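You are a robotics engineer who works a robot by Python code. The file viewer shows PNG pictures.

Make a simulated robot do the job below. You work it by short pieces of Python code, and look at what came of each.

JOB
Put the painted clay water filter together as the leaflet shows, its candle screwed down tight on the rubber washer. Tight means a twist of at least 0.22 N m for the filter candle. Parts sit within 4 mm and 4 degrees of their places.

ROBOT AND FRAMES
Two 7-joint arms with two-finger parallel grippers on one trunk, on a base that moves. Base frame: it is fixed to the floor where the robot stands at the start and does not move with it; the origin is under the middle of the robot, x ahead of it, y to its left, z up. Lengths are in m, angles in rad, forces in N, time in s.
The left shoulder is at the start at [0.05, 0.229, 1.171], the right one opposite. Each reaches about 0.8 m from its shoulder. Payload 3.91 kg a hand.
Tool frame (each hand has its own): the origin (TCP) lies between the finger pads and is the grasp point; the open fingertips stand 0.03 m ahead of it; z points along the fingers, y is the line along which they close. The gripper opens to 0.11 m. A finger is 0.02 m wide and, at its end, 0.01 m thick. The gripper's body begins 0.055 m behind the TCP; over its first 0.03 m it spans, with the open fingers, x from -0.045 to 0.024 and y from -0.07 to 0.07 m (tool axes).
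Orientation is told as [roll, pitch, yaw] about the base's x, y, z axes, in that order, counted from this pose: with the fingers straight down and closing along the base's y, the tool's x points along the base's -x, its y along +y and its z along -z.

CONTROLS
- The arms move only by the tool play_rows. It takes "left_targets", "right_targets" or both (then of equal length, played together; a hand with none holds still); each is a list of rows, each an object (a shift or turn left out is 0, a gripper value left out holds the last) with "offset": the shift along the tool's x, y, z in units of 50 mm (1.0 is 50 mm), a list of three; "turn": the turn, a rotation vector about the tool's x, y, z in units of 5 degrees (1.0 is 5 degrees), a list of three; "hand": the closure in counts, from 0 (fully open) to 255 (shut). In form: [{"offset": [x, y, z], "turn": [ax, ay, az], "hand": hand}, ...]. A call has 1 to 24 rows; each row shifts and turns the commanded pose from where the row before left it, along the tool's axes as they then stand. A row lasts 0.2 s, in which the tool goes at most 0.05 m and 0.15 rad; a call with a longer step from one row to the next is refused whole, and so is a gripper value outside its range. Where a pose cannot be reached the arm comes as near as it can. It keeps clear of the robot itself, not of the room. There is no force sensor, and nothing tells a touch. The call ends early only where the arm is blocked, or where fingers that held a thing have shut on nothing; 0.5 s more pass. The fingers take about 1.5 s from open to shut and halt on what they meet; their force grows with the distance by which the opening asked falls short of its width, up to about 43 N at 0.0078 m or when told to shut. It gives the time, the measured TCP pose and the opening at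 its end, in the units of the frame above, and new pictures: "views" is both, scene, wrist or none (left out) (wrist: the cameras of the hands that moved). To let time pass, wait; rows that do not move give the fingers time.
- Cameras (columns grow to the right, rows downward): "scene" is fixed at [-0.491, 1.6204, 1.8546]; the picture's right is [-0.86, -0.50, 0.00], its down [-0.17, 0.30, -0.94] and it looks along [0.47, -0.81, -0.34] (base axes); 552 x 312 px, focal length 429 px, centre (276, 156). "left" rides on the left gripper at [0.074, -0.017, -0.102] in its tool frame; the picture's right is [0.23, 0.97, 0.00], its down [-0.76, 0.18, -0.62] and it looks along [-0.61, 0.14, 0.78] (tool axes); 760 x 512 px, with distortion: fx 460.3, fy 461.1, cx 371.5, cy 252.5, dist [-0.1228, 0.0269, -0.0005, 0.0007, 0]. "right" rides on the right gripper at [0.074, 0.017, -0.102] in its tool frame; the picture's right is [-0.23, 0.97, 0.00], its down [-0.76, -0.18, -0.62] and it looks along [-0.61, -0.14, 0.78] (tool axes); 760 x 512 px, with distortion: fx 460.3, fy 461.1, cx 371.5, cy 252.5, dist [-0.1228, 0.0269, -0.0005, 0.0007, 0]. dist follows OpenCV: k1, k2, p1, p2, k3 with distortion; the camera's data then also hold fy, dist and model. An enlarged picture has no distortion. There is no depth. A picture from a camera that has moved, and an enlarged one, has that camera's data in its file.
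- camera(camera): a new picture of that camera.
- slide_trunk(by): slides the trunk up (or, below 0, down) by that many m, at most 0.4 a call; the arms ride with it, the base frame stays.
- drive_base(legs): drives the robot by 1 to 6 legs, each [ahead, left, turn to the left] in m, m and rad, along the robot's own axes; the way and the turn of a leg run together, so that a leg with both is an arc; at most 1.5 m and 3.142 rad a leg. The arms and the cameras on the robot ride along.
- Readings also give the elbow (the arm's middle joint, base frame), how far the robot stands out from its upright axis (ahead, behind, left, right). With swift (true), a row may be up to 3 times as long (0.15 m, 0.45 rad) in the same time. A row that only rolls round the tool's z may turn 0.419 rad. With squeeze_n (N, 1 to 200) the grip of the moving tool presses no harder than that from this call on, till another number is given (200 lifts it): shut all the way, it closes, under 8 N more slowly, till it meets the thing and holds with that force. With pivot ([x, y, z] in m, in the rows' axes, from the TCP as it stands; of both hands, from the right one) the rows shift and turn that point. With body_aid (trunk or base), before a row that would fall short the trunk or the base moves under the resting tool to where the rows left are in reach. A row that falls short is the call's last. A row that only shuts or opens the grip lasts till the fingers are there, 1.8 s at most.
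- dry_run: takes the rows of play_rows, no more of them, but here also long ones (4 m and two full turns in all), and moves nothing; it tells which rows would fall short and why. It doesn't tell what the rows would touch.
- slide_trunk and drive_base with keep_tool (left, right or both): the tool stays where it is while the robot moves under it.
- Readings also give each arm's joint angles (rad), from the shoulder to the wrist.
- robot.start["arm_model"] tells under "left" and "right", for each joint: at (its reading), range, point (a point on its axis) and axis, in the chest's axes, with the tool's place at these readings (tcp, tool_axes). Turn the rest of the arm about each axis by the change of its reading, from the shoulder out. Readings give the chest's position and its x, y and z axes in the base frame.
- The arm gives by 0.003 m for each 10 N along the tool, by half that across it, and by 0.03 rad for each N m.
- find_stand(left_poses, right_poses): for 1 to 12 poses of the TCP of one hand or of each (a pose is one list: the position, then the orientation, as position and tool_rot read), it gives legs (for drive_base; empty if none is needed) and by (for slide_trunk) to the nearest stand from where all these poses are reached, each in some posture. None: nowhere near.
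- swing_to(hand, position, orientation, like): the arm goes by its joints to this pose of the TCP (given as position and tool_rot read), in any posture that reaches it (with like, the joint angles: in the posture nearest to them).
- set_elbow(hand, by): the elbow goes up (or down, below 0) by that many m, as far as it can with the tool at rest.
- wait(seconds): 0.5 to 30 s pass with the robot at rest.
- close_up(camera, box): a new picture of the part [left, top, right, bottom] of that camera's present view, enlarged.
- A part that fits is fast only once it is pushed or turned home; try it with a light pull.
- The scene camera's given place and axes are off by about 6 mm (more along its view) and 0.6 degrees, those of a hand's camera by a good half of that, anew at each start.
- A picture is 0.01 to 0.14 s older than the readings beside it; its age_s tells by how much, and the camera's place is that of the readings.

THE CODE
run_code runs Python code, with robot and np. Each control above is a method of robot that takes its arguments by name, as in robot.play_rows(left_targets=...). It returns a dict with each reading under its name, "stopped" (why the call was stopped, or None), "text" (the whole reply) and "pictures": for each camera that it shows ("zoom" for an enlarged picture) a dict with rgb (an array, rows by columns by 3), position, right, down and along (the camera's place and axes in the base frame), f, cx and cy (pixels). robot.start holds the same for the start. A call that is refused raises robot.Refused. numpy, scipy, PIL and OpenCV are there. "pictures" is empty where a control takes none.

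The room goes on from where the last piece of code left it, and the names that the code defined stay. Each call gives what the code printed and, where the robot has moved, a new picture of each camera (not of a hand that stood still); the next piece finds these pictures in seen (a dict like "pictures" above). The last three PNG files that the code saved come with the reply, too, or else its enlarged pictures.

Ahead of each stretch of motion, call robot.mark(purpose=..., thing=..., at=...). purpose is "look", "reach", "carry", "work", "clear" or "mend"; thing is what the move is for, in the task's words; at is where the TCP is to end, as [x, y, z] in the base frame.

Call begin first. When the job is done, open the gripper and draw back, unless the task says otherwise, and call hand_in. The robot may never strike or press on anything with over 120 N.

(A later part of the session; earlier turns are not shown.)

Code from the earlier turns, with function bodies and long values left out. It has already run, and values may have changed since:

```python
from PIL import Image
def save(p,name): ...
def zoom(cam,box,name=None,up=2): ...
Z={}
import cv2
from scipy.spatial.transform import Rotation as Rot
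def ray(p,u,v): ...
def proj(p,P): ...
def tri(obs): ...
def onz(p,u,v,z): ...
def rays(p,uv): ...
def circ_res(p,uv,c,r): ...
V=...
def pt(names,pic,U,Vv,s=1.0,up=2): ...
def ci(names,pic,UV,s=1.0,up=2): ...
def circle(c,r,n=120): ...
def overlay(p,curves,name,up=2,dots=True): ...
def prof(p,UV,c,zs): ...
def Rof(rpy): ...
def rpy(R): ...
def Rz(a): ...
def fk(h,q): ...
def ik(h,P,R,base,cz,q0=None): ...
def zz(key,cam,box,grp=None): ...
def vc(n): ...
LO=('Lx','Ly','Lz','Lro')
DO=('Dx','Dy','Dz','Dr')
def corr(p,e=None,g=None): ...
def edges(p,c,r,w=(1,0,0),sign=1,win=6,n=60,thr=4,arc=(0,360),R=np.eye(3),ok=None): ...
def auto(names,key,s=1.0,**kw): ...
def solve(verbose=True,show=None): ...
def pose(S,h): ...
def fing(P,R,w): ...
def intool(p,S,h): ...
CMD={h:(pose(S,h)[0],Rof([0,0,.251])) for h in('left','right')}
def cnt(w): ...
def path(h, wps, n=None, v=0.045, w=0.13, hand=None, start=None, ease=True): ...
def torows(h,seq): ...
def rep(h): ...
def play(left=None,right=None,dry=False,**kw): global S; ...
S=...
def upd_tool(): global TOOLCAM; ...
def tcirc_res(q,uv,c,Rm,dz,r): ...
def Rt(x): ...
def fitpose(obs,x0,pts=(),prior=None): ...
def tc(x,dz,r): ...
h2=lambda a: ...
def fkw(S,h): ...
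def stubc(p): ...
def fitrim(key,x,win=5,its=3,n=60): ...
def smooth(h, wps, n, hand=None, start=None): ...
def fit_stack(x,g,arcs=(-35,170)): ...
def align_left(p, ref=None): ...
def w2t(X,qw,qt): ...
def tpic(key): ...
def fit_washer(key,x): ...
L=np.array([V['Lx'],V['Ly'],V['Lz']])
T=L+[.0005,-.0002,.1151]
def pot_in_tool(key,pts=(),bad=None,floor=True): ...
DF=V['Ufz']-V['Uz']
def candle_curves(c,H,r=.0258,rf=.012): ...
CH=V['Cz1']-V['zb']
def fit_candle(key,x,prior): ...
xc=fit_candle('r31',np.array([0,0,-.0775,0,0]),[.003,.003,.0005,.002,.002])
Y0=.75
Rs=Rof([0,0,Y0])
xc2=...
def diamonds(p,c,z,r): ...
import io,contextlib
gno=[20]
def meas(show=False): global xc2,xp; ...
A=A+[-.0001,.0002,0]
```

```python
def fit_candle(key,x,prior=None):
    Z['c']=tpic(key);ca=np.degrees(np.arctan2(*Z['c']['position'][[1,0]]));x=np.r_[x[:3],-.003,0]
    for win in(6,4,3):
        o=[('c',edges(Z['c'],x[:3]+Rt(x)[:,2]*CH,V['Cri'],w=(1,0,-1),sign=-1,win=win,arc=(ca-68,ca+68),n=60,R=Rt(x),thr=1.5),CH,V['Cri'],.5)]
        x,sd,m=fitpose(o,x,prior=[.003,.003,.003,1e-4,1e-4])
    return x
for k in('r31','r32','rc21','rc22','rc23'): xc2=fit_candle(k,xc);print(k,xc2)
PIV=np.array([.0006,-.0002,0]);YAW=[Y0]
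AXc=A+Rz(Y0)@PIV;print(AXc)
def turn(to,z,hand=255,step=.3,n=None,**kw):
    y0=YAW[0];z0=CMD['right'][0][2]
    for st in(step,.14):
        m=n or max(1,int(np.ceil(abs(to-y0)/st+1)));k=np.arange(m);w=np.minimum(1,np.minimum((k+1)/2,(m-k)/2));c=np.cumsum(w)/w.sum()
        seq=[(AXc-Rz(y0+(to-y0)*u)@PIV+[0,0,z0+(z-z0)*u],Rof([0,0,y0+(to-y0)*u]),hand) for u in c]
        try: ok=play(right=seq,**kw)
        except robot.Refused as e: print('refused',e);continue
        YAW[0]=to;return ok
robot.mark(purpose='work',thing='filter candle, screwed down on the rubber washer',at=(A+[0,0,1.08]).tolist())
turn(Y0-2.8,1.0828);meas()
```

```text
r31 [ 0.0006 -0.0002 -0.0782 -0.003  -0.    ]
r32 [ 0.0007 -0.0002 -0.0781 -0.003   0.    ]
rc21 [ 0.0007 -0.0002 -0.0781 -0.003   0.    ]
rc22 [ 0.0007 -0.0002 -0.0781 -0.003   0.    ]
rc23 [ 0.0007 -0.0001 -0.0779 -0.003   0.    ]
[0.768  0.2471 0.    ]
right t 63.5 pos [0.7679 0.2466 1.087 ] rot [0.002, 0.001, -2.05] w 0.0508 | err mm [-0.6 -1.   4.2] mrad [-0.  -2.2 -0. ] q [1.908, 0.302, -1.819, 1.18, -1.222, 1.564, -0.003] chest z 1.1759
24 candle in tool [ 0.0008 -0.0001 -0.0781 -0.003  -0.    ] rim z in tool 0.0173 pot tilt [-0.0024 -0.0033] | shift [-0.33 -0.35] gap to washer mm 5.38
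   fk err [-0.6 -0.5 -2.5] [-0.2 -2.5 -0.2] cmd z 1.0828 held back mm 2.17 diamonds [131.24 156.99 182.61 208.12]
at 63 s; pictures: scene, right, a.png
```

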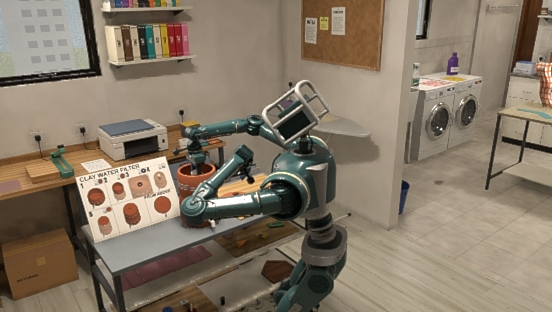

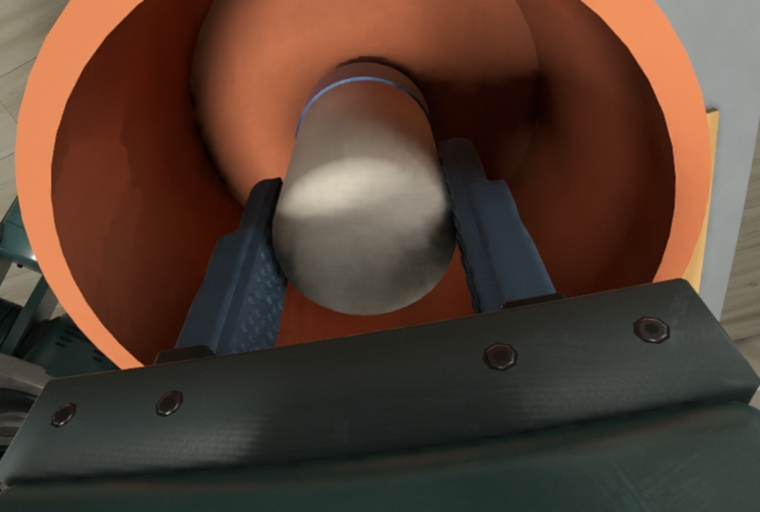

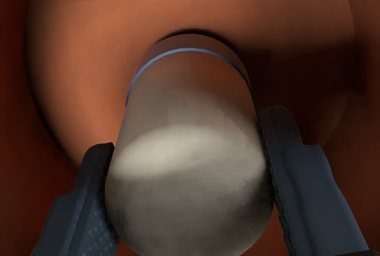

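```python
PIV=np.array([.0008,-.0001,0]);AXc=np.array([.7679,.2469,0])
turn(Y0-5.65,1.0825,step=.38);meas()
```

```text
right t 65.6 pos [0.7673 0.2462 1.0849] rot [0.003, 0.004, 1.383] w 0.0508 | err mm [-0.4  0.1  2.4] mrad [-3.4  3.7 -0.2] q [2.061, 0.241, -2.114, 1.18, -0.967, 1.415, 2.766] chest z 1.177
25 candle in tool [ 0.0007 -0.0002 -0.0783 -0.003   0.    ] rim z in tool 0.0181 pot tilt [-0.0021 -0.0039] | shift [0.15 0.53] gap to washer mm 4.45
   fk err [ 0.4 -0.5 -4.3] [-2.3  2.8  0.4] cmd z 1.0825 held back mm 1.69 diamonds [131.65 157.31 182.94 208.67]
at 66 s; pictures: scene, right, a.png
```

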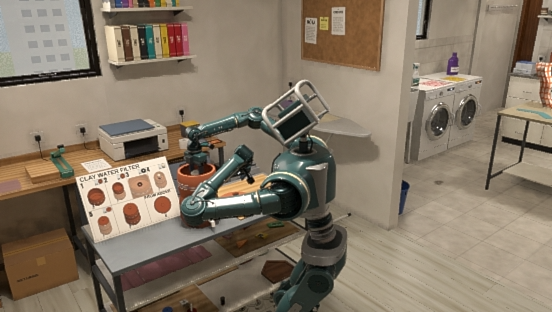

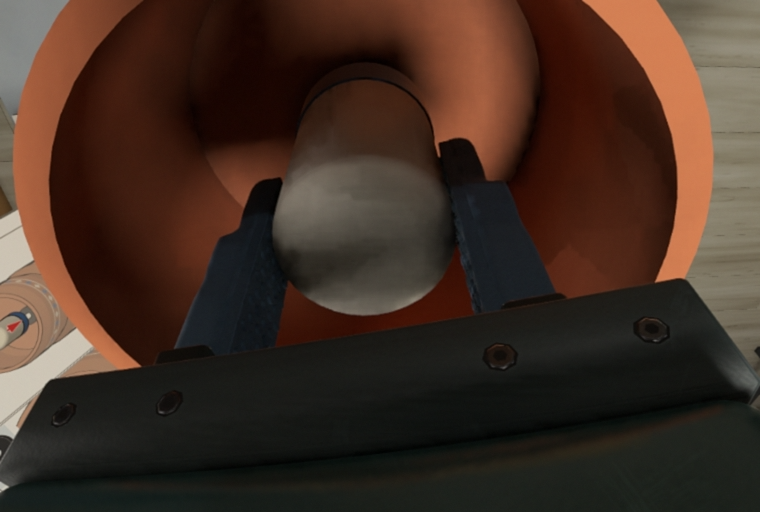

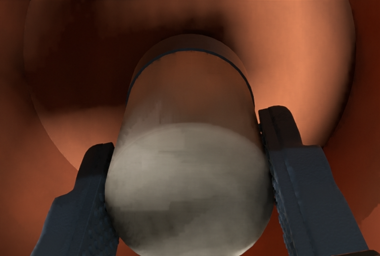

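```python
PIV=np.zeros(3);AXc=np.array([.7678,.2467,0]);YA,YB=.8,-4.95
def regrip(z,sq=25):
    P=AXc+[0,0,z];y0=YAW[0]
    m=int(np.ceil(abs(YA-y0)/.41+1));k=np.arange(m);w=np.minimum(1,np.minimum((k+1)/2,(m-k)/2));c=np.cumsum(w)/w.sum()
    seq=[(np.r_[CMD['right'][0][:2],z],CMD['right'][1],cnt(.064)),(np.r_[CMD['right'][0][:2],z],CMD['right'][1],cnt(.064)),(P,CMD['right'][1],cnt(.064))]
    seq+=[(P,Rof([0,0,y0+(YA-y0)*u]),cnt(.064)) for u in c]+[(P,Rof([0,0,YA]),255)]*2
    ok=play(right=seq,squeeze_n=sq);YAW[0]=YA;return ok
if regrip(1.0842):
    meas()
    if turn(YB,1.0822,step=.38): meas()
```

```text
right t 70.6 pos [0.7673 0.2466 1.0852] rot [-0.001, 0.001, 0.801] w 0.0509 | err mm [-0.5 -0.1  1. ] mrad [-1.4 -0.   1. ] q [1.801, 0.318, -1.628, 1.18, -1.375, 1.669, -2.826] chest z 1.1755
26 candle in tool [ 0.0004 -0.     -0.0783 -0.003  -0.    ] rim z in tool 0.0178 pot tilt [ 0.0011 -0.0026] | shift [0.33 0.31] gap to washer mm 4.71
   fk err [-0.3  0.  -3.7] [-1.3 -0.2  1.3] cmd z 1.0842 held back mm 0.27 diamonds [131.57 157.25 182.9  208.69]
right t 74.4 pos [0.7681 0.2463 1.0839] rot [-0.003, 0.002, 1.333] w 0.0509 | err mm [ 0.3 -0.4  1.7] mrad [-2.7 -2.4 -0.2] q [2.053, 0.246, -2.094, 1.185, -0.988, 1.421, 2.831] chest z 1.1753
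27 candle in tool [ 0.0004 -0.     -0.0785 -0.003   0.    ] rim z in tool 0.0194 pot tilt [ 0.0019 -0.0031] | shift [0.1 0.5] gap to washer mm 2.93
   fk err [-0.4 -0.1 -3.8] [-2.3 -1.8 -2.6] cmd z 1.0822 held back mm 0.69 diamonds [131.54 157.24 182.92 208.67]
at 74 s; pictures: scene, right, a.png
```

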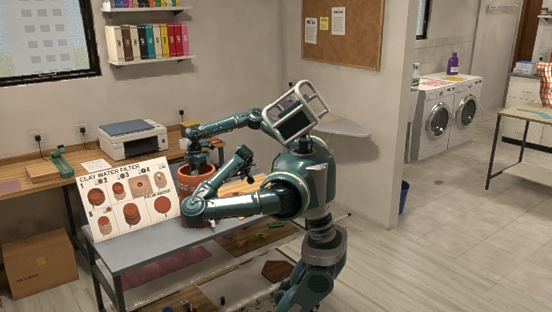

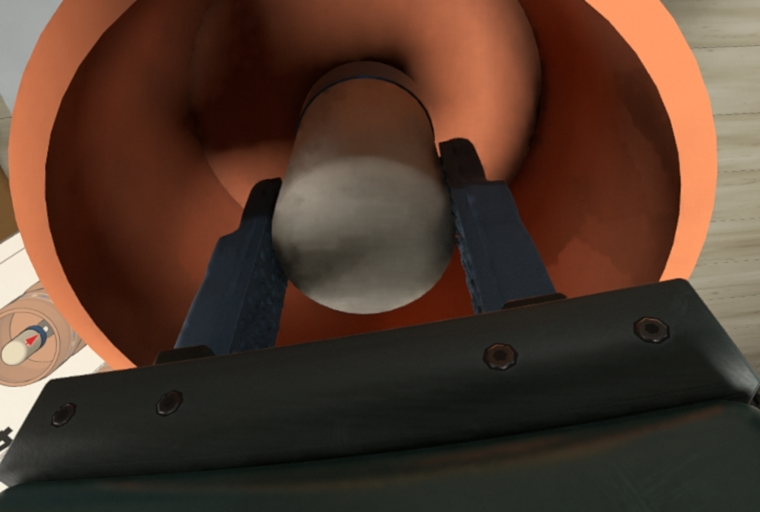

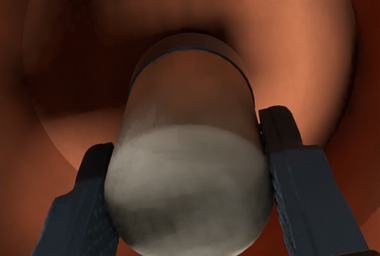

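```python
AXc=np.array([.7679,.2469,0])
if regrip(1.0827):
    meas()
    if turn(YA-4.3,1.0812,step=.38): meas()
```

```text
right t 80.0 pos [0.7686 0.2468 1.0841] rot [-0.002, 0.001, 0.801] w 0.0504 | err mm [ 0.7 -0.1  1.4] mrad [-2.1 -0.7  1. ] q [1.805, 0.318, -1.639, 1.182, -1.37, 1.66, -2.826] chest z 1.1748
28 candle in tool [-0.0004  0.     -0.0784 -0.003   0.    ] rim z in tool 0.0193 pot tilt [ 0.0018 -0.001 ] | shift [0.35 0.35] gap to washer mm 3.22
   fk err [-0.1  0.1 -3.4] [-1.2 -2.7  1.4] cmd z 1.0827 held back mm 0.33 diamonds [131.53 157.2  182.87 208.62]
right t 83.0 pos [0.7669 0.248  1.0826] rot [-0.001, 0.0, 2.783] w 0.0504 | err mm [-1.   1.1  1.4] mrad [ 0.9 -0.4 -0.2] q [1.96, 0.29, -1.922, 1.189, -1.138, 1.503, 1.428] chest z 1.1752
29 candle in tool [-0.0004  0.     -0.0787 -0.003  -0.    ] rim z in tool 0.0204 pot tilt [0.0019 0.0001] | shift [-0.36  0.1 ] gap to washer mm 1.67
   fk err [-0.8 -0.  -4.1] [ 2.4 -0.6  0.3] cmd z 1.0812 held back mm 0.66 diamonds [131.5  157.17 182.81 208.46]
at 83 s; pictures: scene, right, a.png
```

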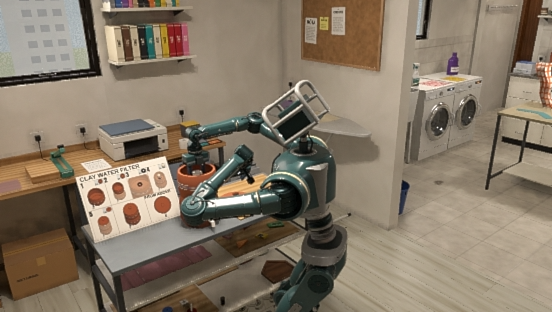

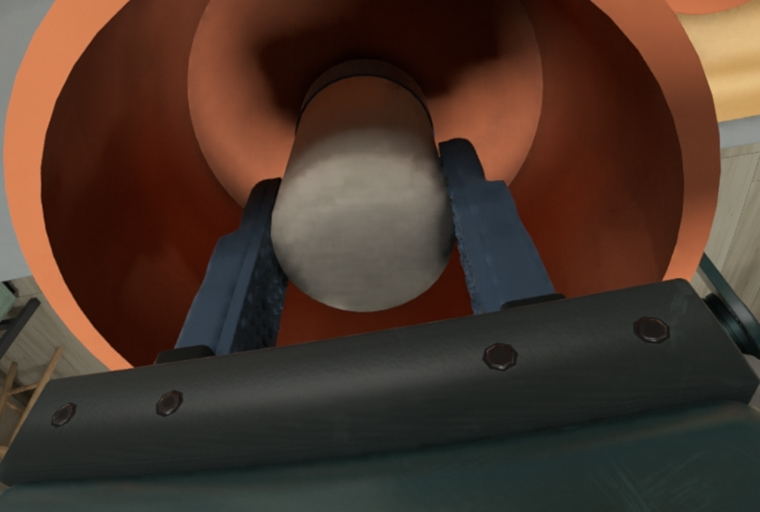

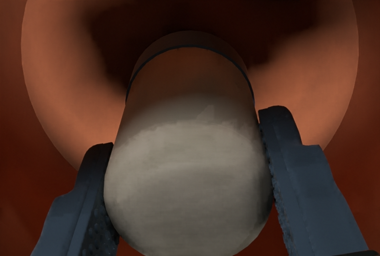

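```python
turn(YB,1.0808,step=.38);meas()
d=diamonds(Z['lS'],T,T[2]-.0535,.09)
if np.min(np.abs(d-157.2))<1 and regrip(1.0811):
    meas()
    if turn(YA-2.8,1.0800,step=.38): meas()
```

```text
right t 84.7 pos [0.7676 0.2484 1.083 ] rot [-0.002, -0.001, 1.332] w 0.0504 | err mm [-0.3  1.5  2.2] mrad [ 0.5 -2.2 -1.2] q [2.049, 0.248, -2.093, 1.189, -0.991, 1.415, 2.829] chest z 1.1754
30 candle in tool [-0.0004  0.     -0.0787 -0.003   0.    ] rim z in tool 0.0209 pot tilt [0.0026 0.0002] | shift [0.06 0.42] gap to washer mm 1.33
   fk err [-0.6  0.1 -4.7] [ 0.4 -1.8  1.9] cmd z 1.0808 held back mm 0.65 diamonds [131.54 157.25 182.92 208.74]
right t 90.3 pos [0.7673 0.2469 1.0842] rot [0.003, 0.0, 0.802] w 0.0505 | err mm [-0.6  0.   3.1] mrad [2.1 2.2 2. ] q [1.789, 0.319, -1.613, 1.178, -1.386, 1.674, -2.829] chest z 1.1749
31 candle in tool [-0.0003 -0.0002 -0.0799 -0.003   0.    ] rim z in tool 0.0194 pot tilt [-0.0044 -0.0021] | shift [0.44 0.25] gap to washer mm 1.58
   fk err [ 0.1 -0.1 -2.3] [1.6 2.8 3.5] cmd z 1.0811 held back mm 1.83 diamonds [131.65 157.3  182.96 208.73]
right t 92.6 pos [0.7686 0.2464 1.0802] rot [0.0, -0.004, -1.997] w 0.0512 | err mm [ 0.7 -0.5  0.2] mrad [-3.6  1.7  3. ] q [1.881, 0.309, -1.782, 1.182, -1.255, 1.583, -0.051] chest z 1.1754
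32 candle in tool [-0.0006 -0.0001 -0.0786 -0.003   0.    ] rim z in tool 0.0213 pot tilt [-0.0006  0.0017] | shift [-0.22 -0.28] gap to washer mm 0.92
   fk err [-0.1 -0.8 -3. ] [-2.3  1.5  4.2] cmd z 1.0800 held back mm 0.97 diamonds [120.14 146.12 171.85 197.24]
at 93 s; pictures: scene, right, a.png
```

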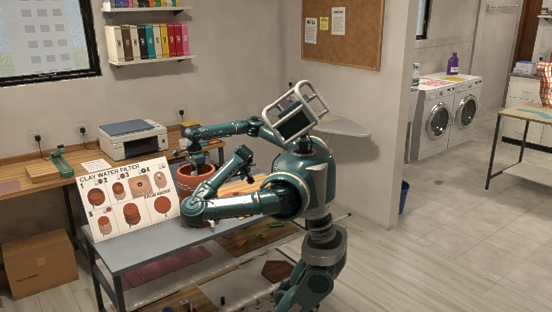

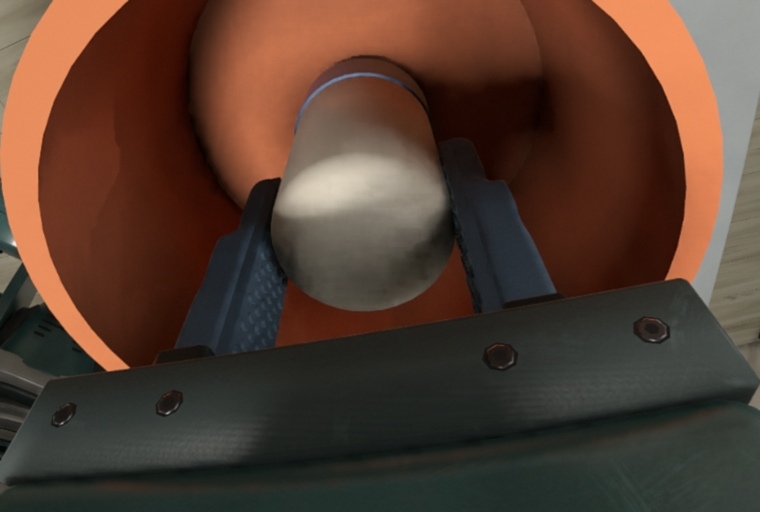

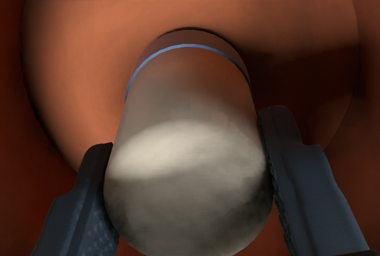

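```python
zz('l20','left',[290,0,560,195],32);zz('s20','scene',[160,120,260,215])
for k in('position','right','down','along','grp'):Z['l20'][k]=Z['l13'][k]
zb_=(V['Lb1z']+V['Lb2z'])/2
print('lower before',diamonds(Z['l13'],L,zb_,.0935),'now',diamonds(Z['l20'],L,zb_,.0935))
def camyaw(key):
    p=Z[key];Rc_=np.stack([p['right'],p['down'],p['along']],1);Rtc=np.stack([TOOLCAM[a] for a in('right','down','along')],1);return rpy(Rc_@Rtc.T)[2]
for g,y in((22,.75),(23,.75),(24,-2.05),(25,-4.9),(26,.8),(27,YB),(28,.8),(29,-3.5),(30,YB),(31,.8),(32,-2.0)):
    print(g,round(1000*((camyaw(f'rc{g}')-y+np.pi)%(2*np.pi)-np.pi),1),end=' | ')
overlay(Z['lS'],[vc(LO),circle(T,V['Uri'])],'a.png');overlay(Z['s20'],[],'b.png')
al=-.33;Rl=Rof([0,-.8,al]);el_=np.array([np.cos(al),np.sin(al),0])
Pl=T-el_*.0793-Rl@np.array([.01,0,.03]);print(Pl)
play(left=path('left',[(Pl+[-.03,.01,.014],Rl),(Pl+[0,0,.006],Rl)],v=.035,hand=cnt(.012)),dry=True)
```

```text
lower before [127.71 152.55 177.75 202.89] now [126.77 151.42 176.53 201.62]
22 -1.6 | 23 -2.2 | 24 0.1 | 25 -0.3 | 26 0.2 | 27 -0.7 | 28 1.3 | 29 -0.7 | 30 0.7 | 31 2.2 | 32 3.4 | [0.6791 0.2769 1.1318]
7 every row is in reach
at 93 s; pictures: scene, a.png, b.png
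```

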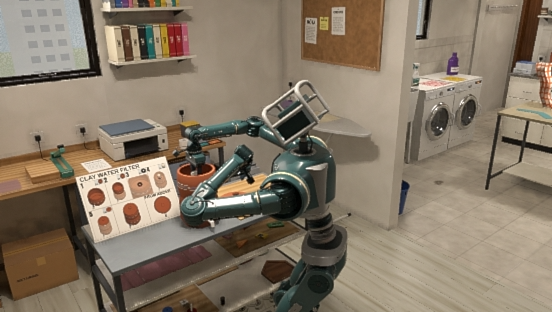

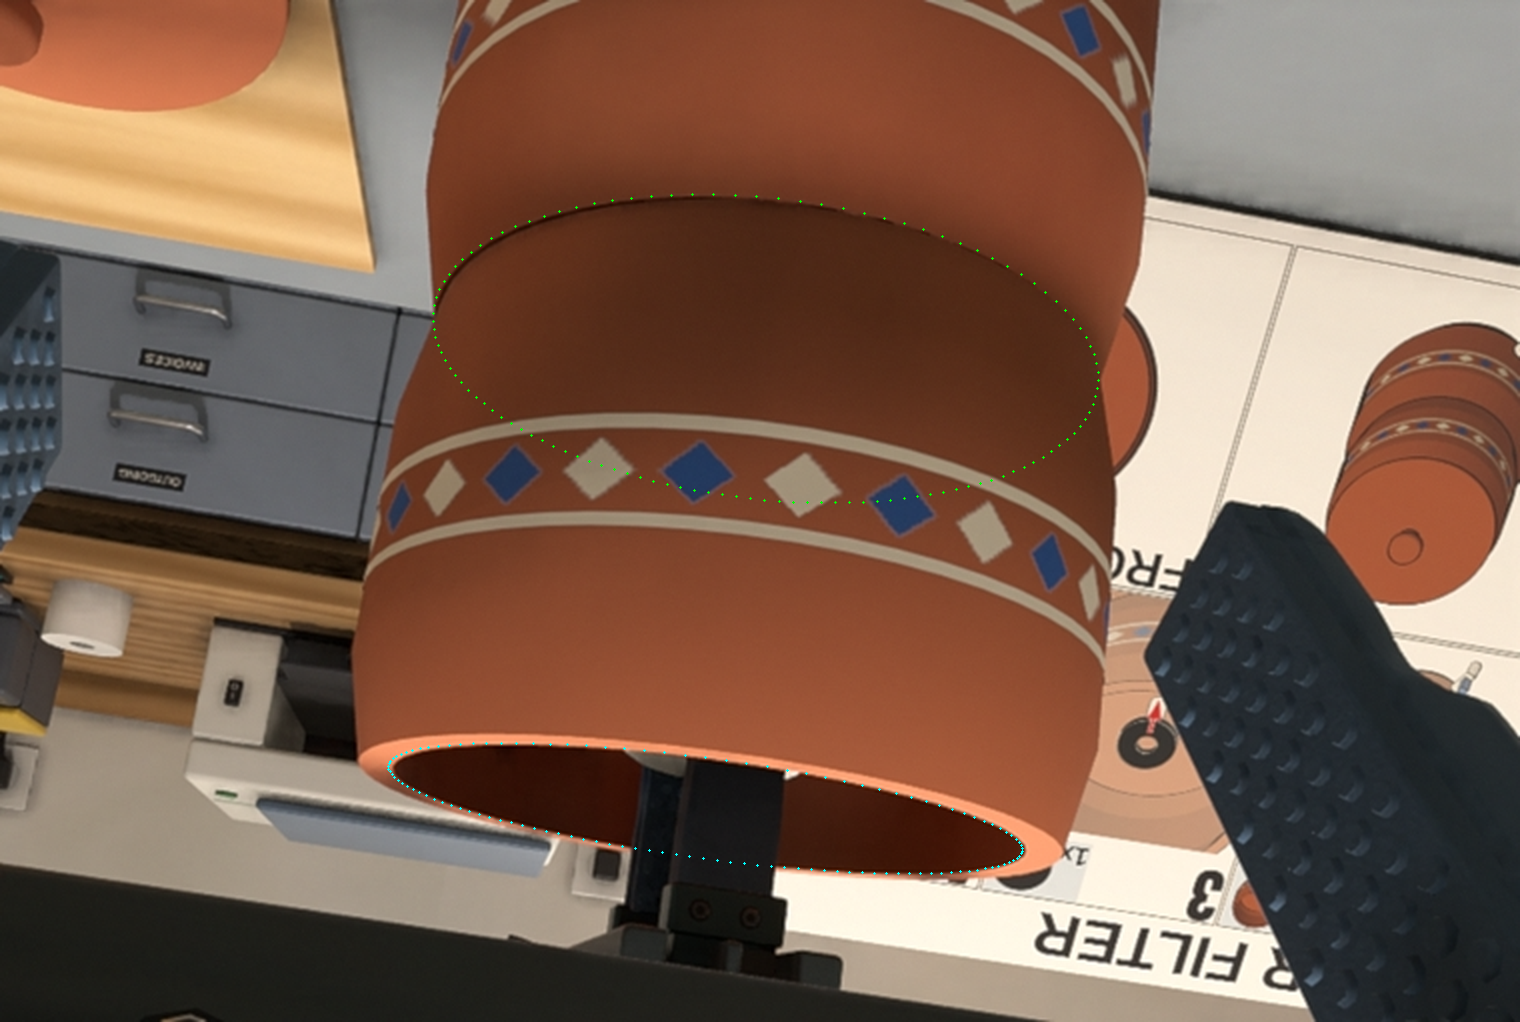

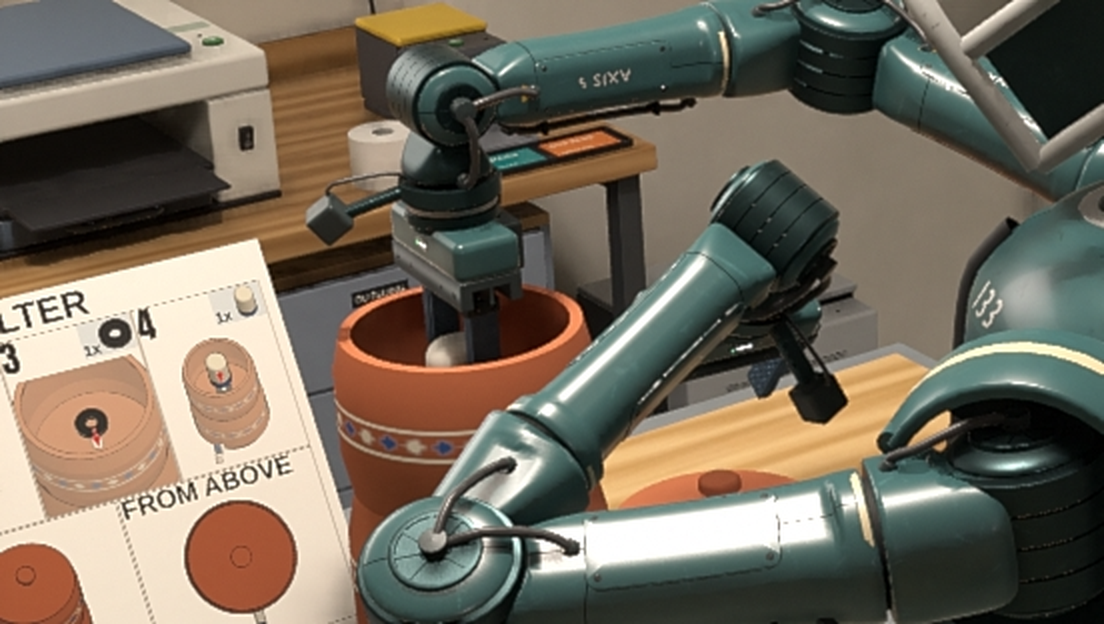

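```python
def twist_report():
    y=YAW[0];w=lambda a:round(1000*((a-y+np.pi)%(2*np.pi)-np.pi),1)
    e=[w(S['right_tool_rot'][2]),w(rpy(fkw(S,'right')[1])[2]),w(camyaw('rc'))]
    print('yaw lag mrad',e,'=> N m %.2f'%(np.mean(e)/30))
turn(YAW[0]-.02,1.0800,n=2);meas();twist_report()
```

```text
right t 93.3 pos [0.7688 0.2463 1.0802] rot [0.001, -0.003, -2.011] w 0.0508 | err mm [ 0.9 -0.6  0.2] mrad [-3.1  0.4  9. ] q [1.881, 0.307, -1.784, 1.18, -1.255, 1.583, -0.037] chest z 1.1755
33 candle in tool [-0.0006 -0.0001 -0.0786 -0.003   0.    ] rim z in tool 0.0224 pot tilt [-0.0147 -0.0362] | shift [-2.8  -2.86] gap to washer mm -0.04
   fk err [ 0.1 -0.6 -3.4] [-4.2  1.3  9.6] cmd z 1.0800 held back mm -0.12 diamonds [119.15 145.24 171.01 196.34]
yaw lag mrad [9.0, np.float64(9.6), np.float64(8.9)] => N m 0.31
at 93 s; pictures: scene, a.png
```

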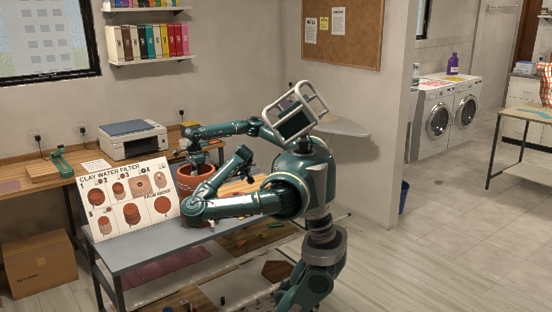

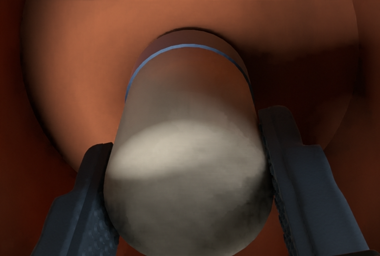

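```python
meas();twist_report()
x34=fit_stack(np.r_[T,0,0],34)
Tn=x34[:3];Pl=Tn-el_*.0793-Rl@np.array([.01,0,.03])
robot.mark(purpose='reach',thing='upper pot (steady it by its rim)',at=Pl.tolist())
play(left=path('left',[(Pl+[-.03,.01,.014],Rl),(Pl+[0,0,.006],Rl)],n=9,hand=cnt(.013)));S35=S;rep('right')
zz('l21','left',[120,0,620,335],35);zz('s21','scene',[160,120,260,215])
Pa,Ra=pose(S,'left')
overlay(Z['l21'],[circle(Tn,V['Uri']),circle(Tn,V['Uro'])]+fing(Pa,Ra,.013),'a.png');overlay(Z['s21'],[],'b.png')
```

```text
34 candle in tool [-0.0006 -0.     -0.0785 -0.003   0.    ] rim z in tool 0.0224 pot tilt [-0.0149 -0.0329] | shift [-2.69 -2.61] gap to washer mm 0.11
   fk err [ 0.1 -0.6 -3.4] [-4.2  1.3  9.6] cmd z 1.0800 held back mm -0.06 diamonds [119.15 145.23 171.02 196.34]
yaw lag mrad [9.0, np.float64(9.6), np.float64(8.9)] => N m 0.31
bg shift [[ 0.08 -0.3 ]
 [-0.09 -0.27]]
stack [0.7694 0.2471 1.1037 0.0001 0.0002] rel [0.002  0.0004 0.115 ] m 0.43
left t 95.6 pos [0.6804 0.2768 1.1368] rot [-0.002, -0.798, -0.333] w 0.0133 | err mm [-0.2 -0.7 -1. ] mrad [-0.7  2.3 -4.4] q [1.466, 0.318, -1.136, 1.927, -2.176, 1.501, -2.246] chest z 1.1732
right t 95.6 pos [0.7688 0.2463 1.0802] rot [0.001, -0.004, -2.014] w 0.0508 | err mm [ 0.9 -0.6  0.2] mrad [-4.   0.8  6. ] q [1.885, 0.305, -1.782, 1.176, -1.253, 1.588, -0.033] chest z 1.1732
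at 96 s; pictures: scene, left, a.png, b.png
```

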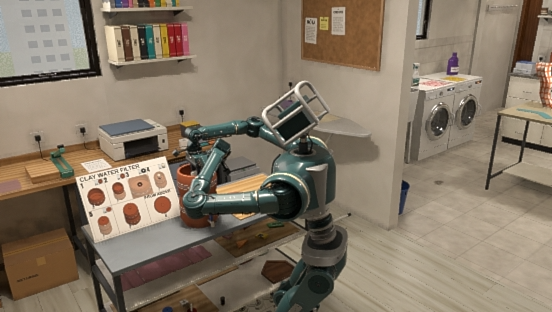

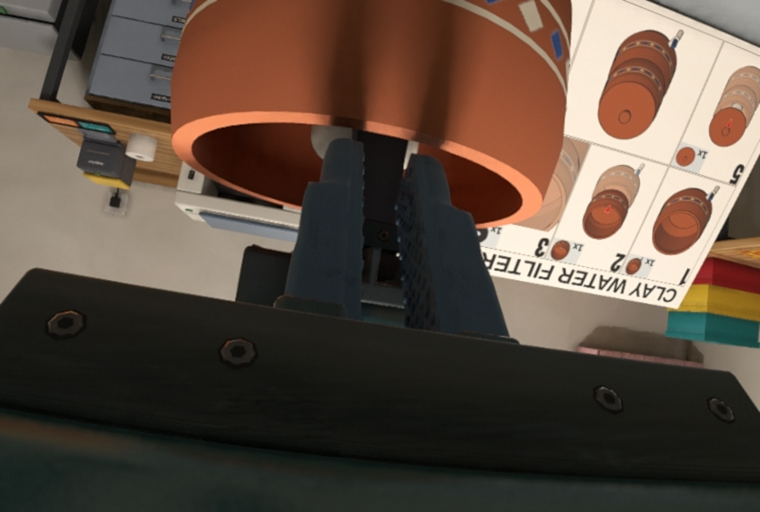

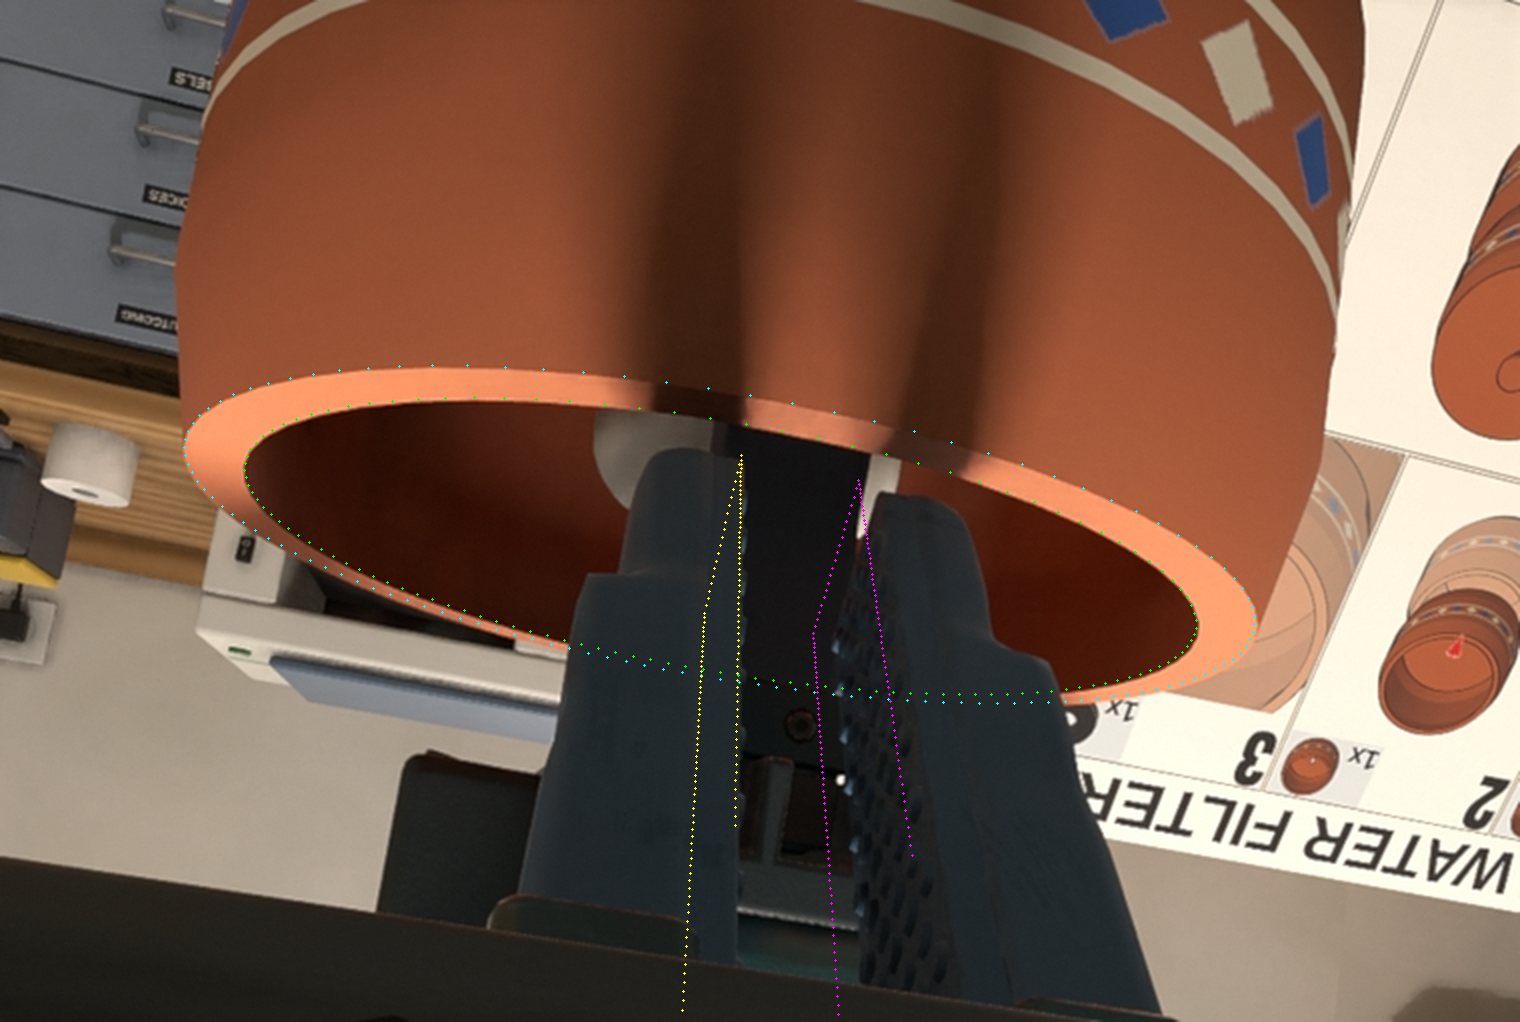

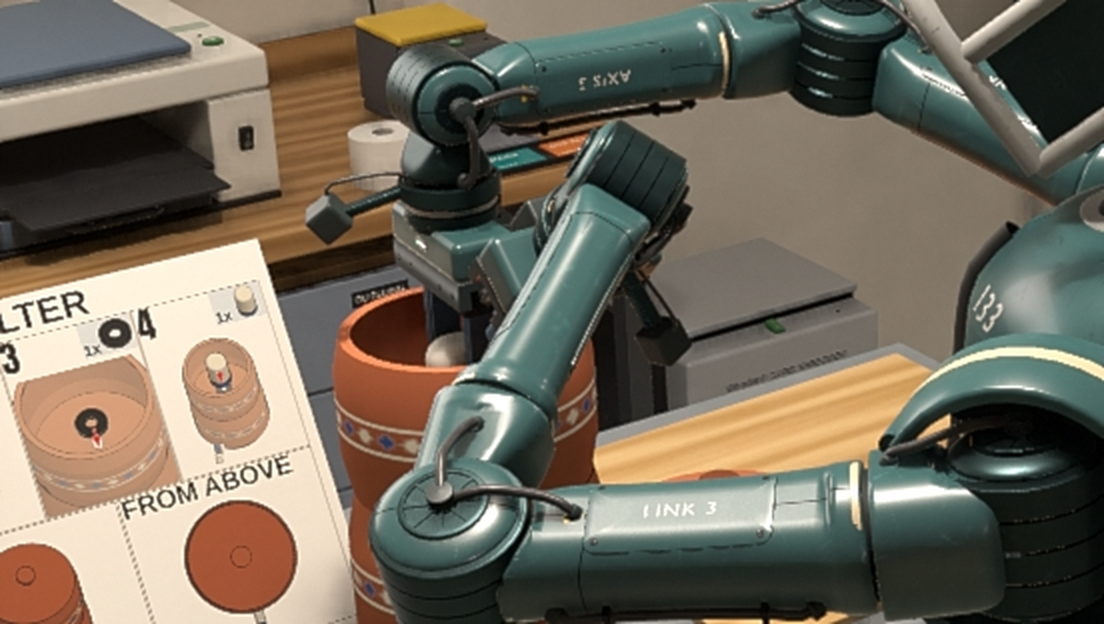

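```python
robot.mark(purpose='work',thing='upper pot steadied while the filter candle is tightened',at=Pl.tolist())
play(left=path('left',[(Pl+[0,0,-.004],Rl)],n=4,hand=cnt(.013)))
def m2():
    gno[0]+=1;g=gno[0]
    zz('rc','right',[250,30,480,300],g);Z[f'rc{g}']=Z['rc'];p=zz('lD','left',[120,0,620,335],g);Z[f'lD{g}']=p
    x,sd,m,_=fitrim('lD',np.r_[Tn,0,0],win=6,n=90)
    print('rim by left',x,'diamonds',diamonds(p,x[:3],x[2]-.0535,.09));twist_report();rep('left')
    Image.fromarray(p['rgb']).save('a.png')
gno[0]=36;m2()
robot.mark(purpose='work',thing='filter candle, tightened on the rubber washer',at=CMD['right'][0].tolist())
turn(YAW[0]-.015,1.0800,n=2);m2()
```

```text
left t 96.4 pos [0.6809 0.2772 1.1322] rot [-0.001, -0.807, -0.334] w 0.0133 | err mm [ 0.3 -0.3  4.4] mrad [-2.9 -6.4 -4.7] q [1.454, 0.326, -1.145, 1.941, -2.197, 1.487, -2.241] chest z 1.1734
rim by left [ 0.7689  0.247   1.1049 -0.001  -0.0024] diamonds [119.95 145.35]
yaw lag mrad [6.0, np.float64(5.4), np.float64(4.3)] => N m 0.17
left t 96.4 pos [0.6809 0.2772 1.1322] rot [-0.001, -0.807, -0.334] w 0.0133 | err mm [ 0.3 -0.3  4.4] mrad [-2.9 -6.4 -4.7] q [1.454, 0.326, -1.145, 1.941, -2.197, 1.487, -2.241] chest z 1.1734
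right t 97.0 pos [0.7686 0.2461 1.0802] rot [-0.001, -0.004, -2.022] w 0.0508 | err mm [ 0.7 -0.8  0.2] mrad [-3.1  2.7 13. ] q [1.883, 0.305, -1.782, 1.175, -1.253, 1.587, -0.03] chest z 1.1733
rim by left [0.7683 0.2473 1.1038 0.0006 0.0009] diamonds [119.69 145.24]
yaw lag mrad [13.0, np.float64(15.4), np.float64(16.0)] => N m 0.49
left t 97.0 pos [0.6804 0.277  1.1322] rot [0.0, -0.813, -0.334] w 0.0133 | err mm [-0.2 -0.5  4.4] mrad [ -4.2 -12.3  -4. ] q [1.454, 0.326, -1.147, 1.944, -2.201, 1.485, -2.239] chest z 1.1733
at 97 s; pictures: scene, left, a.png
```

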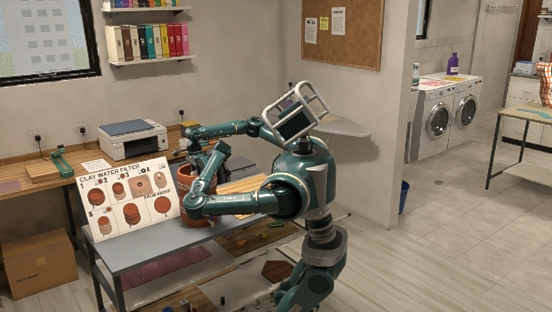

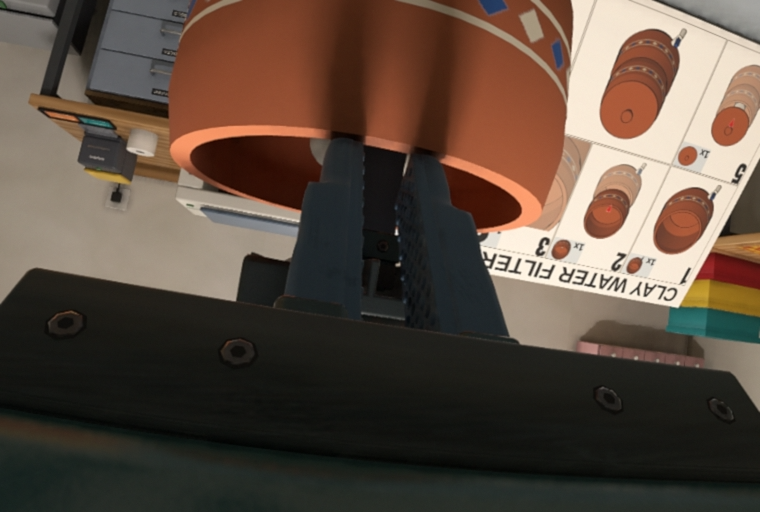

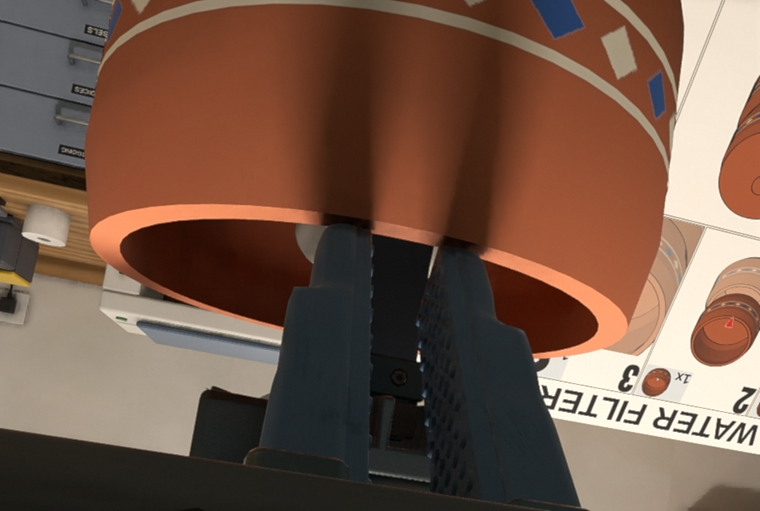

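```python
zz('rpa','right',[0,0,760,400],38)
S=robot.wait(seconds=1.0);rep('right');m2();zz('rpb','right',[0,0,760,400],39)
g=lambda a:cv2.cvtColor(a['rgb'],cv2.COLOR_RGB2GRAY).astype(np.float32)
print(cv2.phaseCorrelate(g(Z['rpa'])[200:380,0:70],g(Z['rpb'])[200:380,0:70]),Z['rpb']['f'])
Image.fromarray(Z['rpb']['rgb']).save('b.png')
```

```text
right t 98.0 pos [0.7685 0.246  1.0802] rot [-0.001, -0.003, -2.025] w 0.0508 | err mm [ 0.6 -0.9  0.2] mrad [-2.2  2.2 10. ] q [1.885, 0.305, -1.782, 1.175, -1.251, 1.587, -0.026] chest z 1.1733
rim by left [0.7682 0.2472 1.1038 0.0005 0.0012] diamonds [119.47 145.07]
yaw lag mrad [10.0, np.float64(11.4), np.float64(12.7)] => N m 0.38
left t 98.0 pos [0.6804 0.277  1.1322] rot [0.0, -0.813, -0.334] w 0.0133 | err mm [-0.2 -0.5  4.4] mrad [ -4.2 -12.3  -4. ] q [1.454, 0.326, -1.147, 1.944, -2.201, 1.485, -2.239] chest z 1.1733
((0.6272820406424486, 0.991781788588824), 0.8402537128071726) 409.6
at 98 s; pictures: scene, a.png, b.png
```

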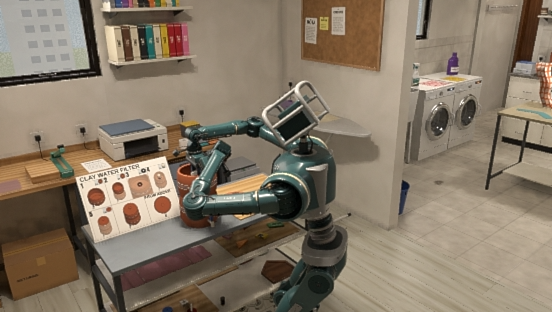

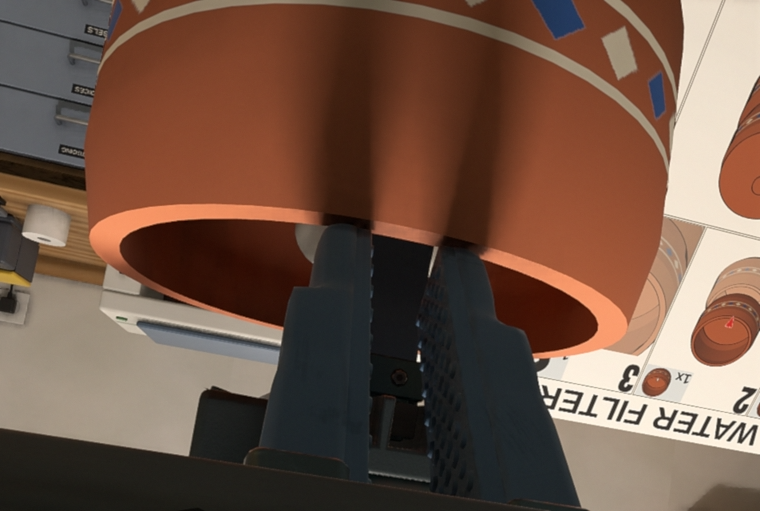

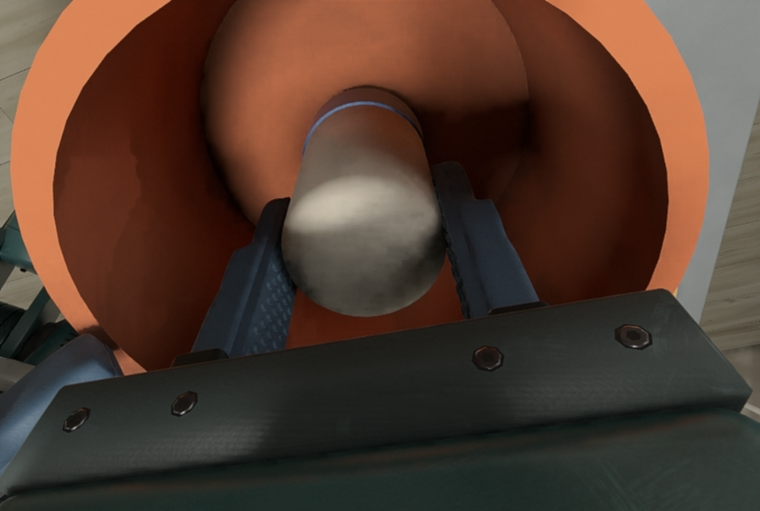

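```python
robot.mark(purpose='work',thing='filter candle, light pull to check it is fast',at=CMD['right'][0].tolist())
play(right=path('right',[(CMD['right'][0]+[0,0,.003],CMD['right'][1])],n=2,hand=255))
zz('rpc','right',[0,0,760,400],40);zz('rc','right',[250,30,480,300],40)
bad=lambda u,v:u<140 and v>300
for k in('rpb','rpc'): pot_in_tool(k,bad=bad)
print(fit_candle('rc39',xc2),fit_candle('rc',xc2))
overlay(Z['l6'],[circle([V['Dx'],V['Dy'],z],r,40) for z,r in((V['Kz'],.011),(V['Kz']-.004,.017),(V['Kz']-.012,.017),(V['Kz']-.027,.011))],'a.png')
overlay(Z['s2'],[circle([V['Dx'],V['Dy'],z],r,30) for z,r in((V['Kz'],.011),(V['Kz']-.004,.017),(V['Kz']-.012,.017),(V['Kz']-.027,.011))]+[vc(DO),vc(DO)-[0,0,.004]],'b.png')
```

```text
right t 98.5 pos [0.7684 0.246  1.0802] rot [-0.001, -0.003, -2.027] w 0.0508 | err mm [ 0.5 -0.9 -2.8] mrad [-2.2  2.2  8. ] q [1.885, 0.307, -1.782, 1.178, -1.251, 1.587, -0.023] chest z 1.1732
pot (z-up tool) [-0.0005  0.0002  0.0224 -0.014  -0.037 ] [0.0001 0.0001 0.0001 0.0023 0.002 ] 1.07 [53, 38, 7]
pot (z-up tool) [-0.0008  0.      0.0221 -0.0092 -0.043 ] [0.0001 0.0001 0.0001 0.002  0.002 ] 1.05 [52, 42, 7]
[-0.0006 -0.     -0.0785 -0.003   0.    ] [-0.0006 -0.     -0.0785 -0.003   0.    ]
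at 99 s; pictures: scene, a.png, b.png
```

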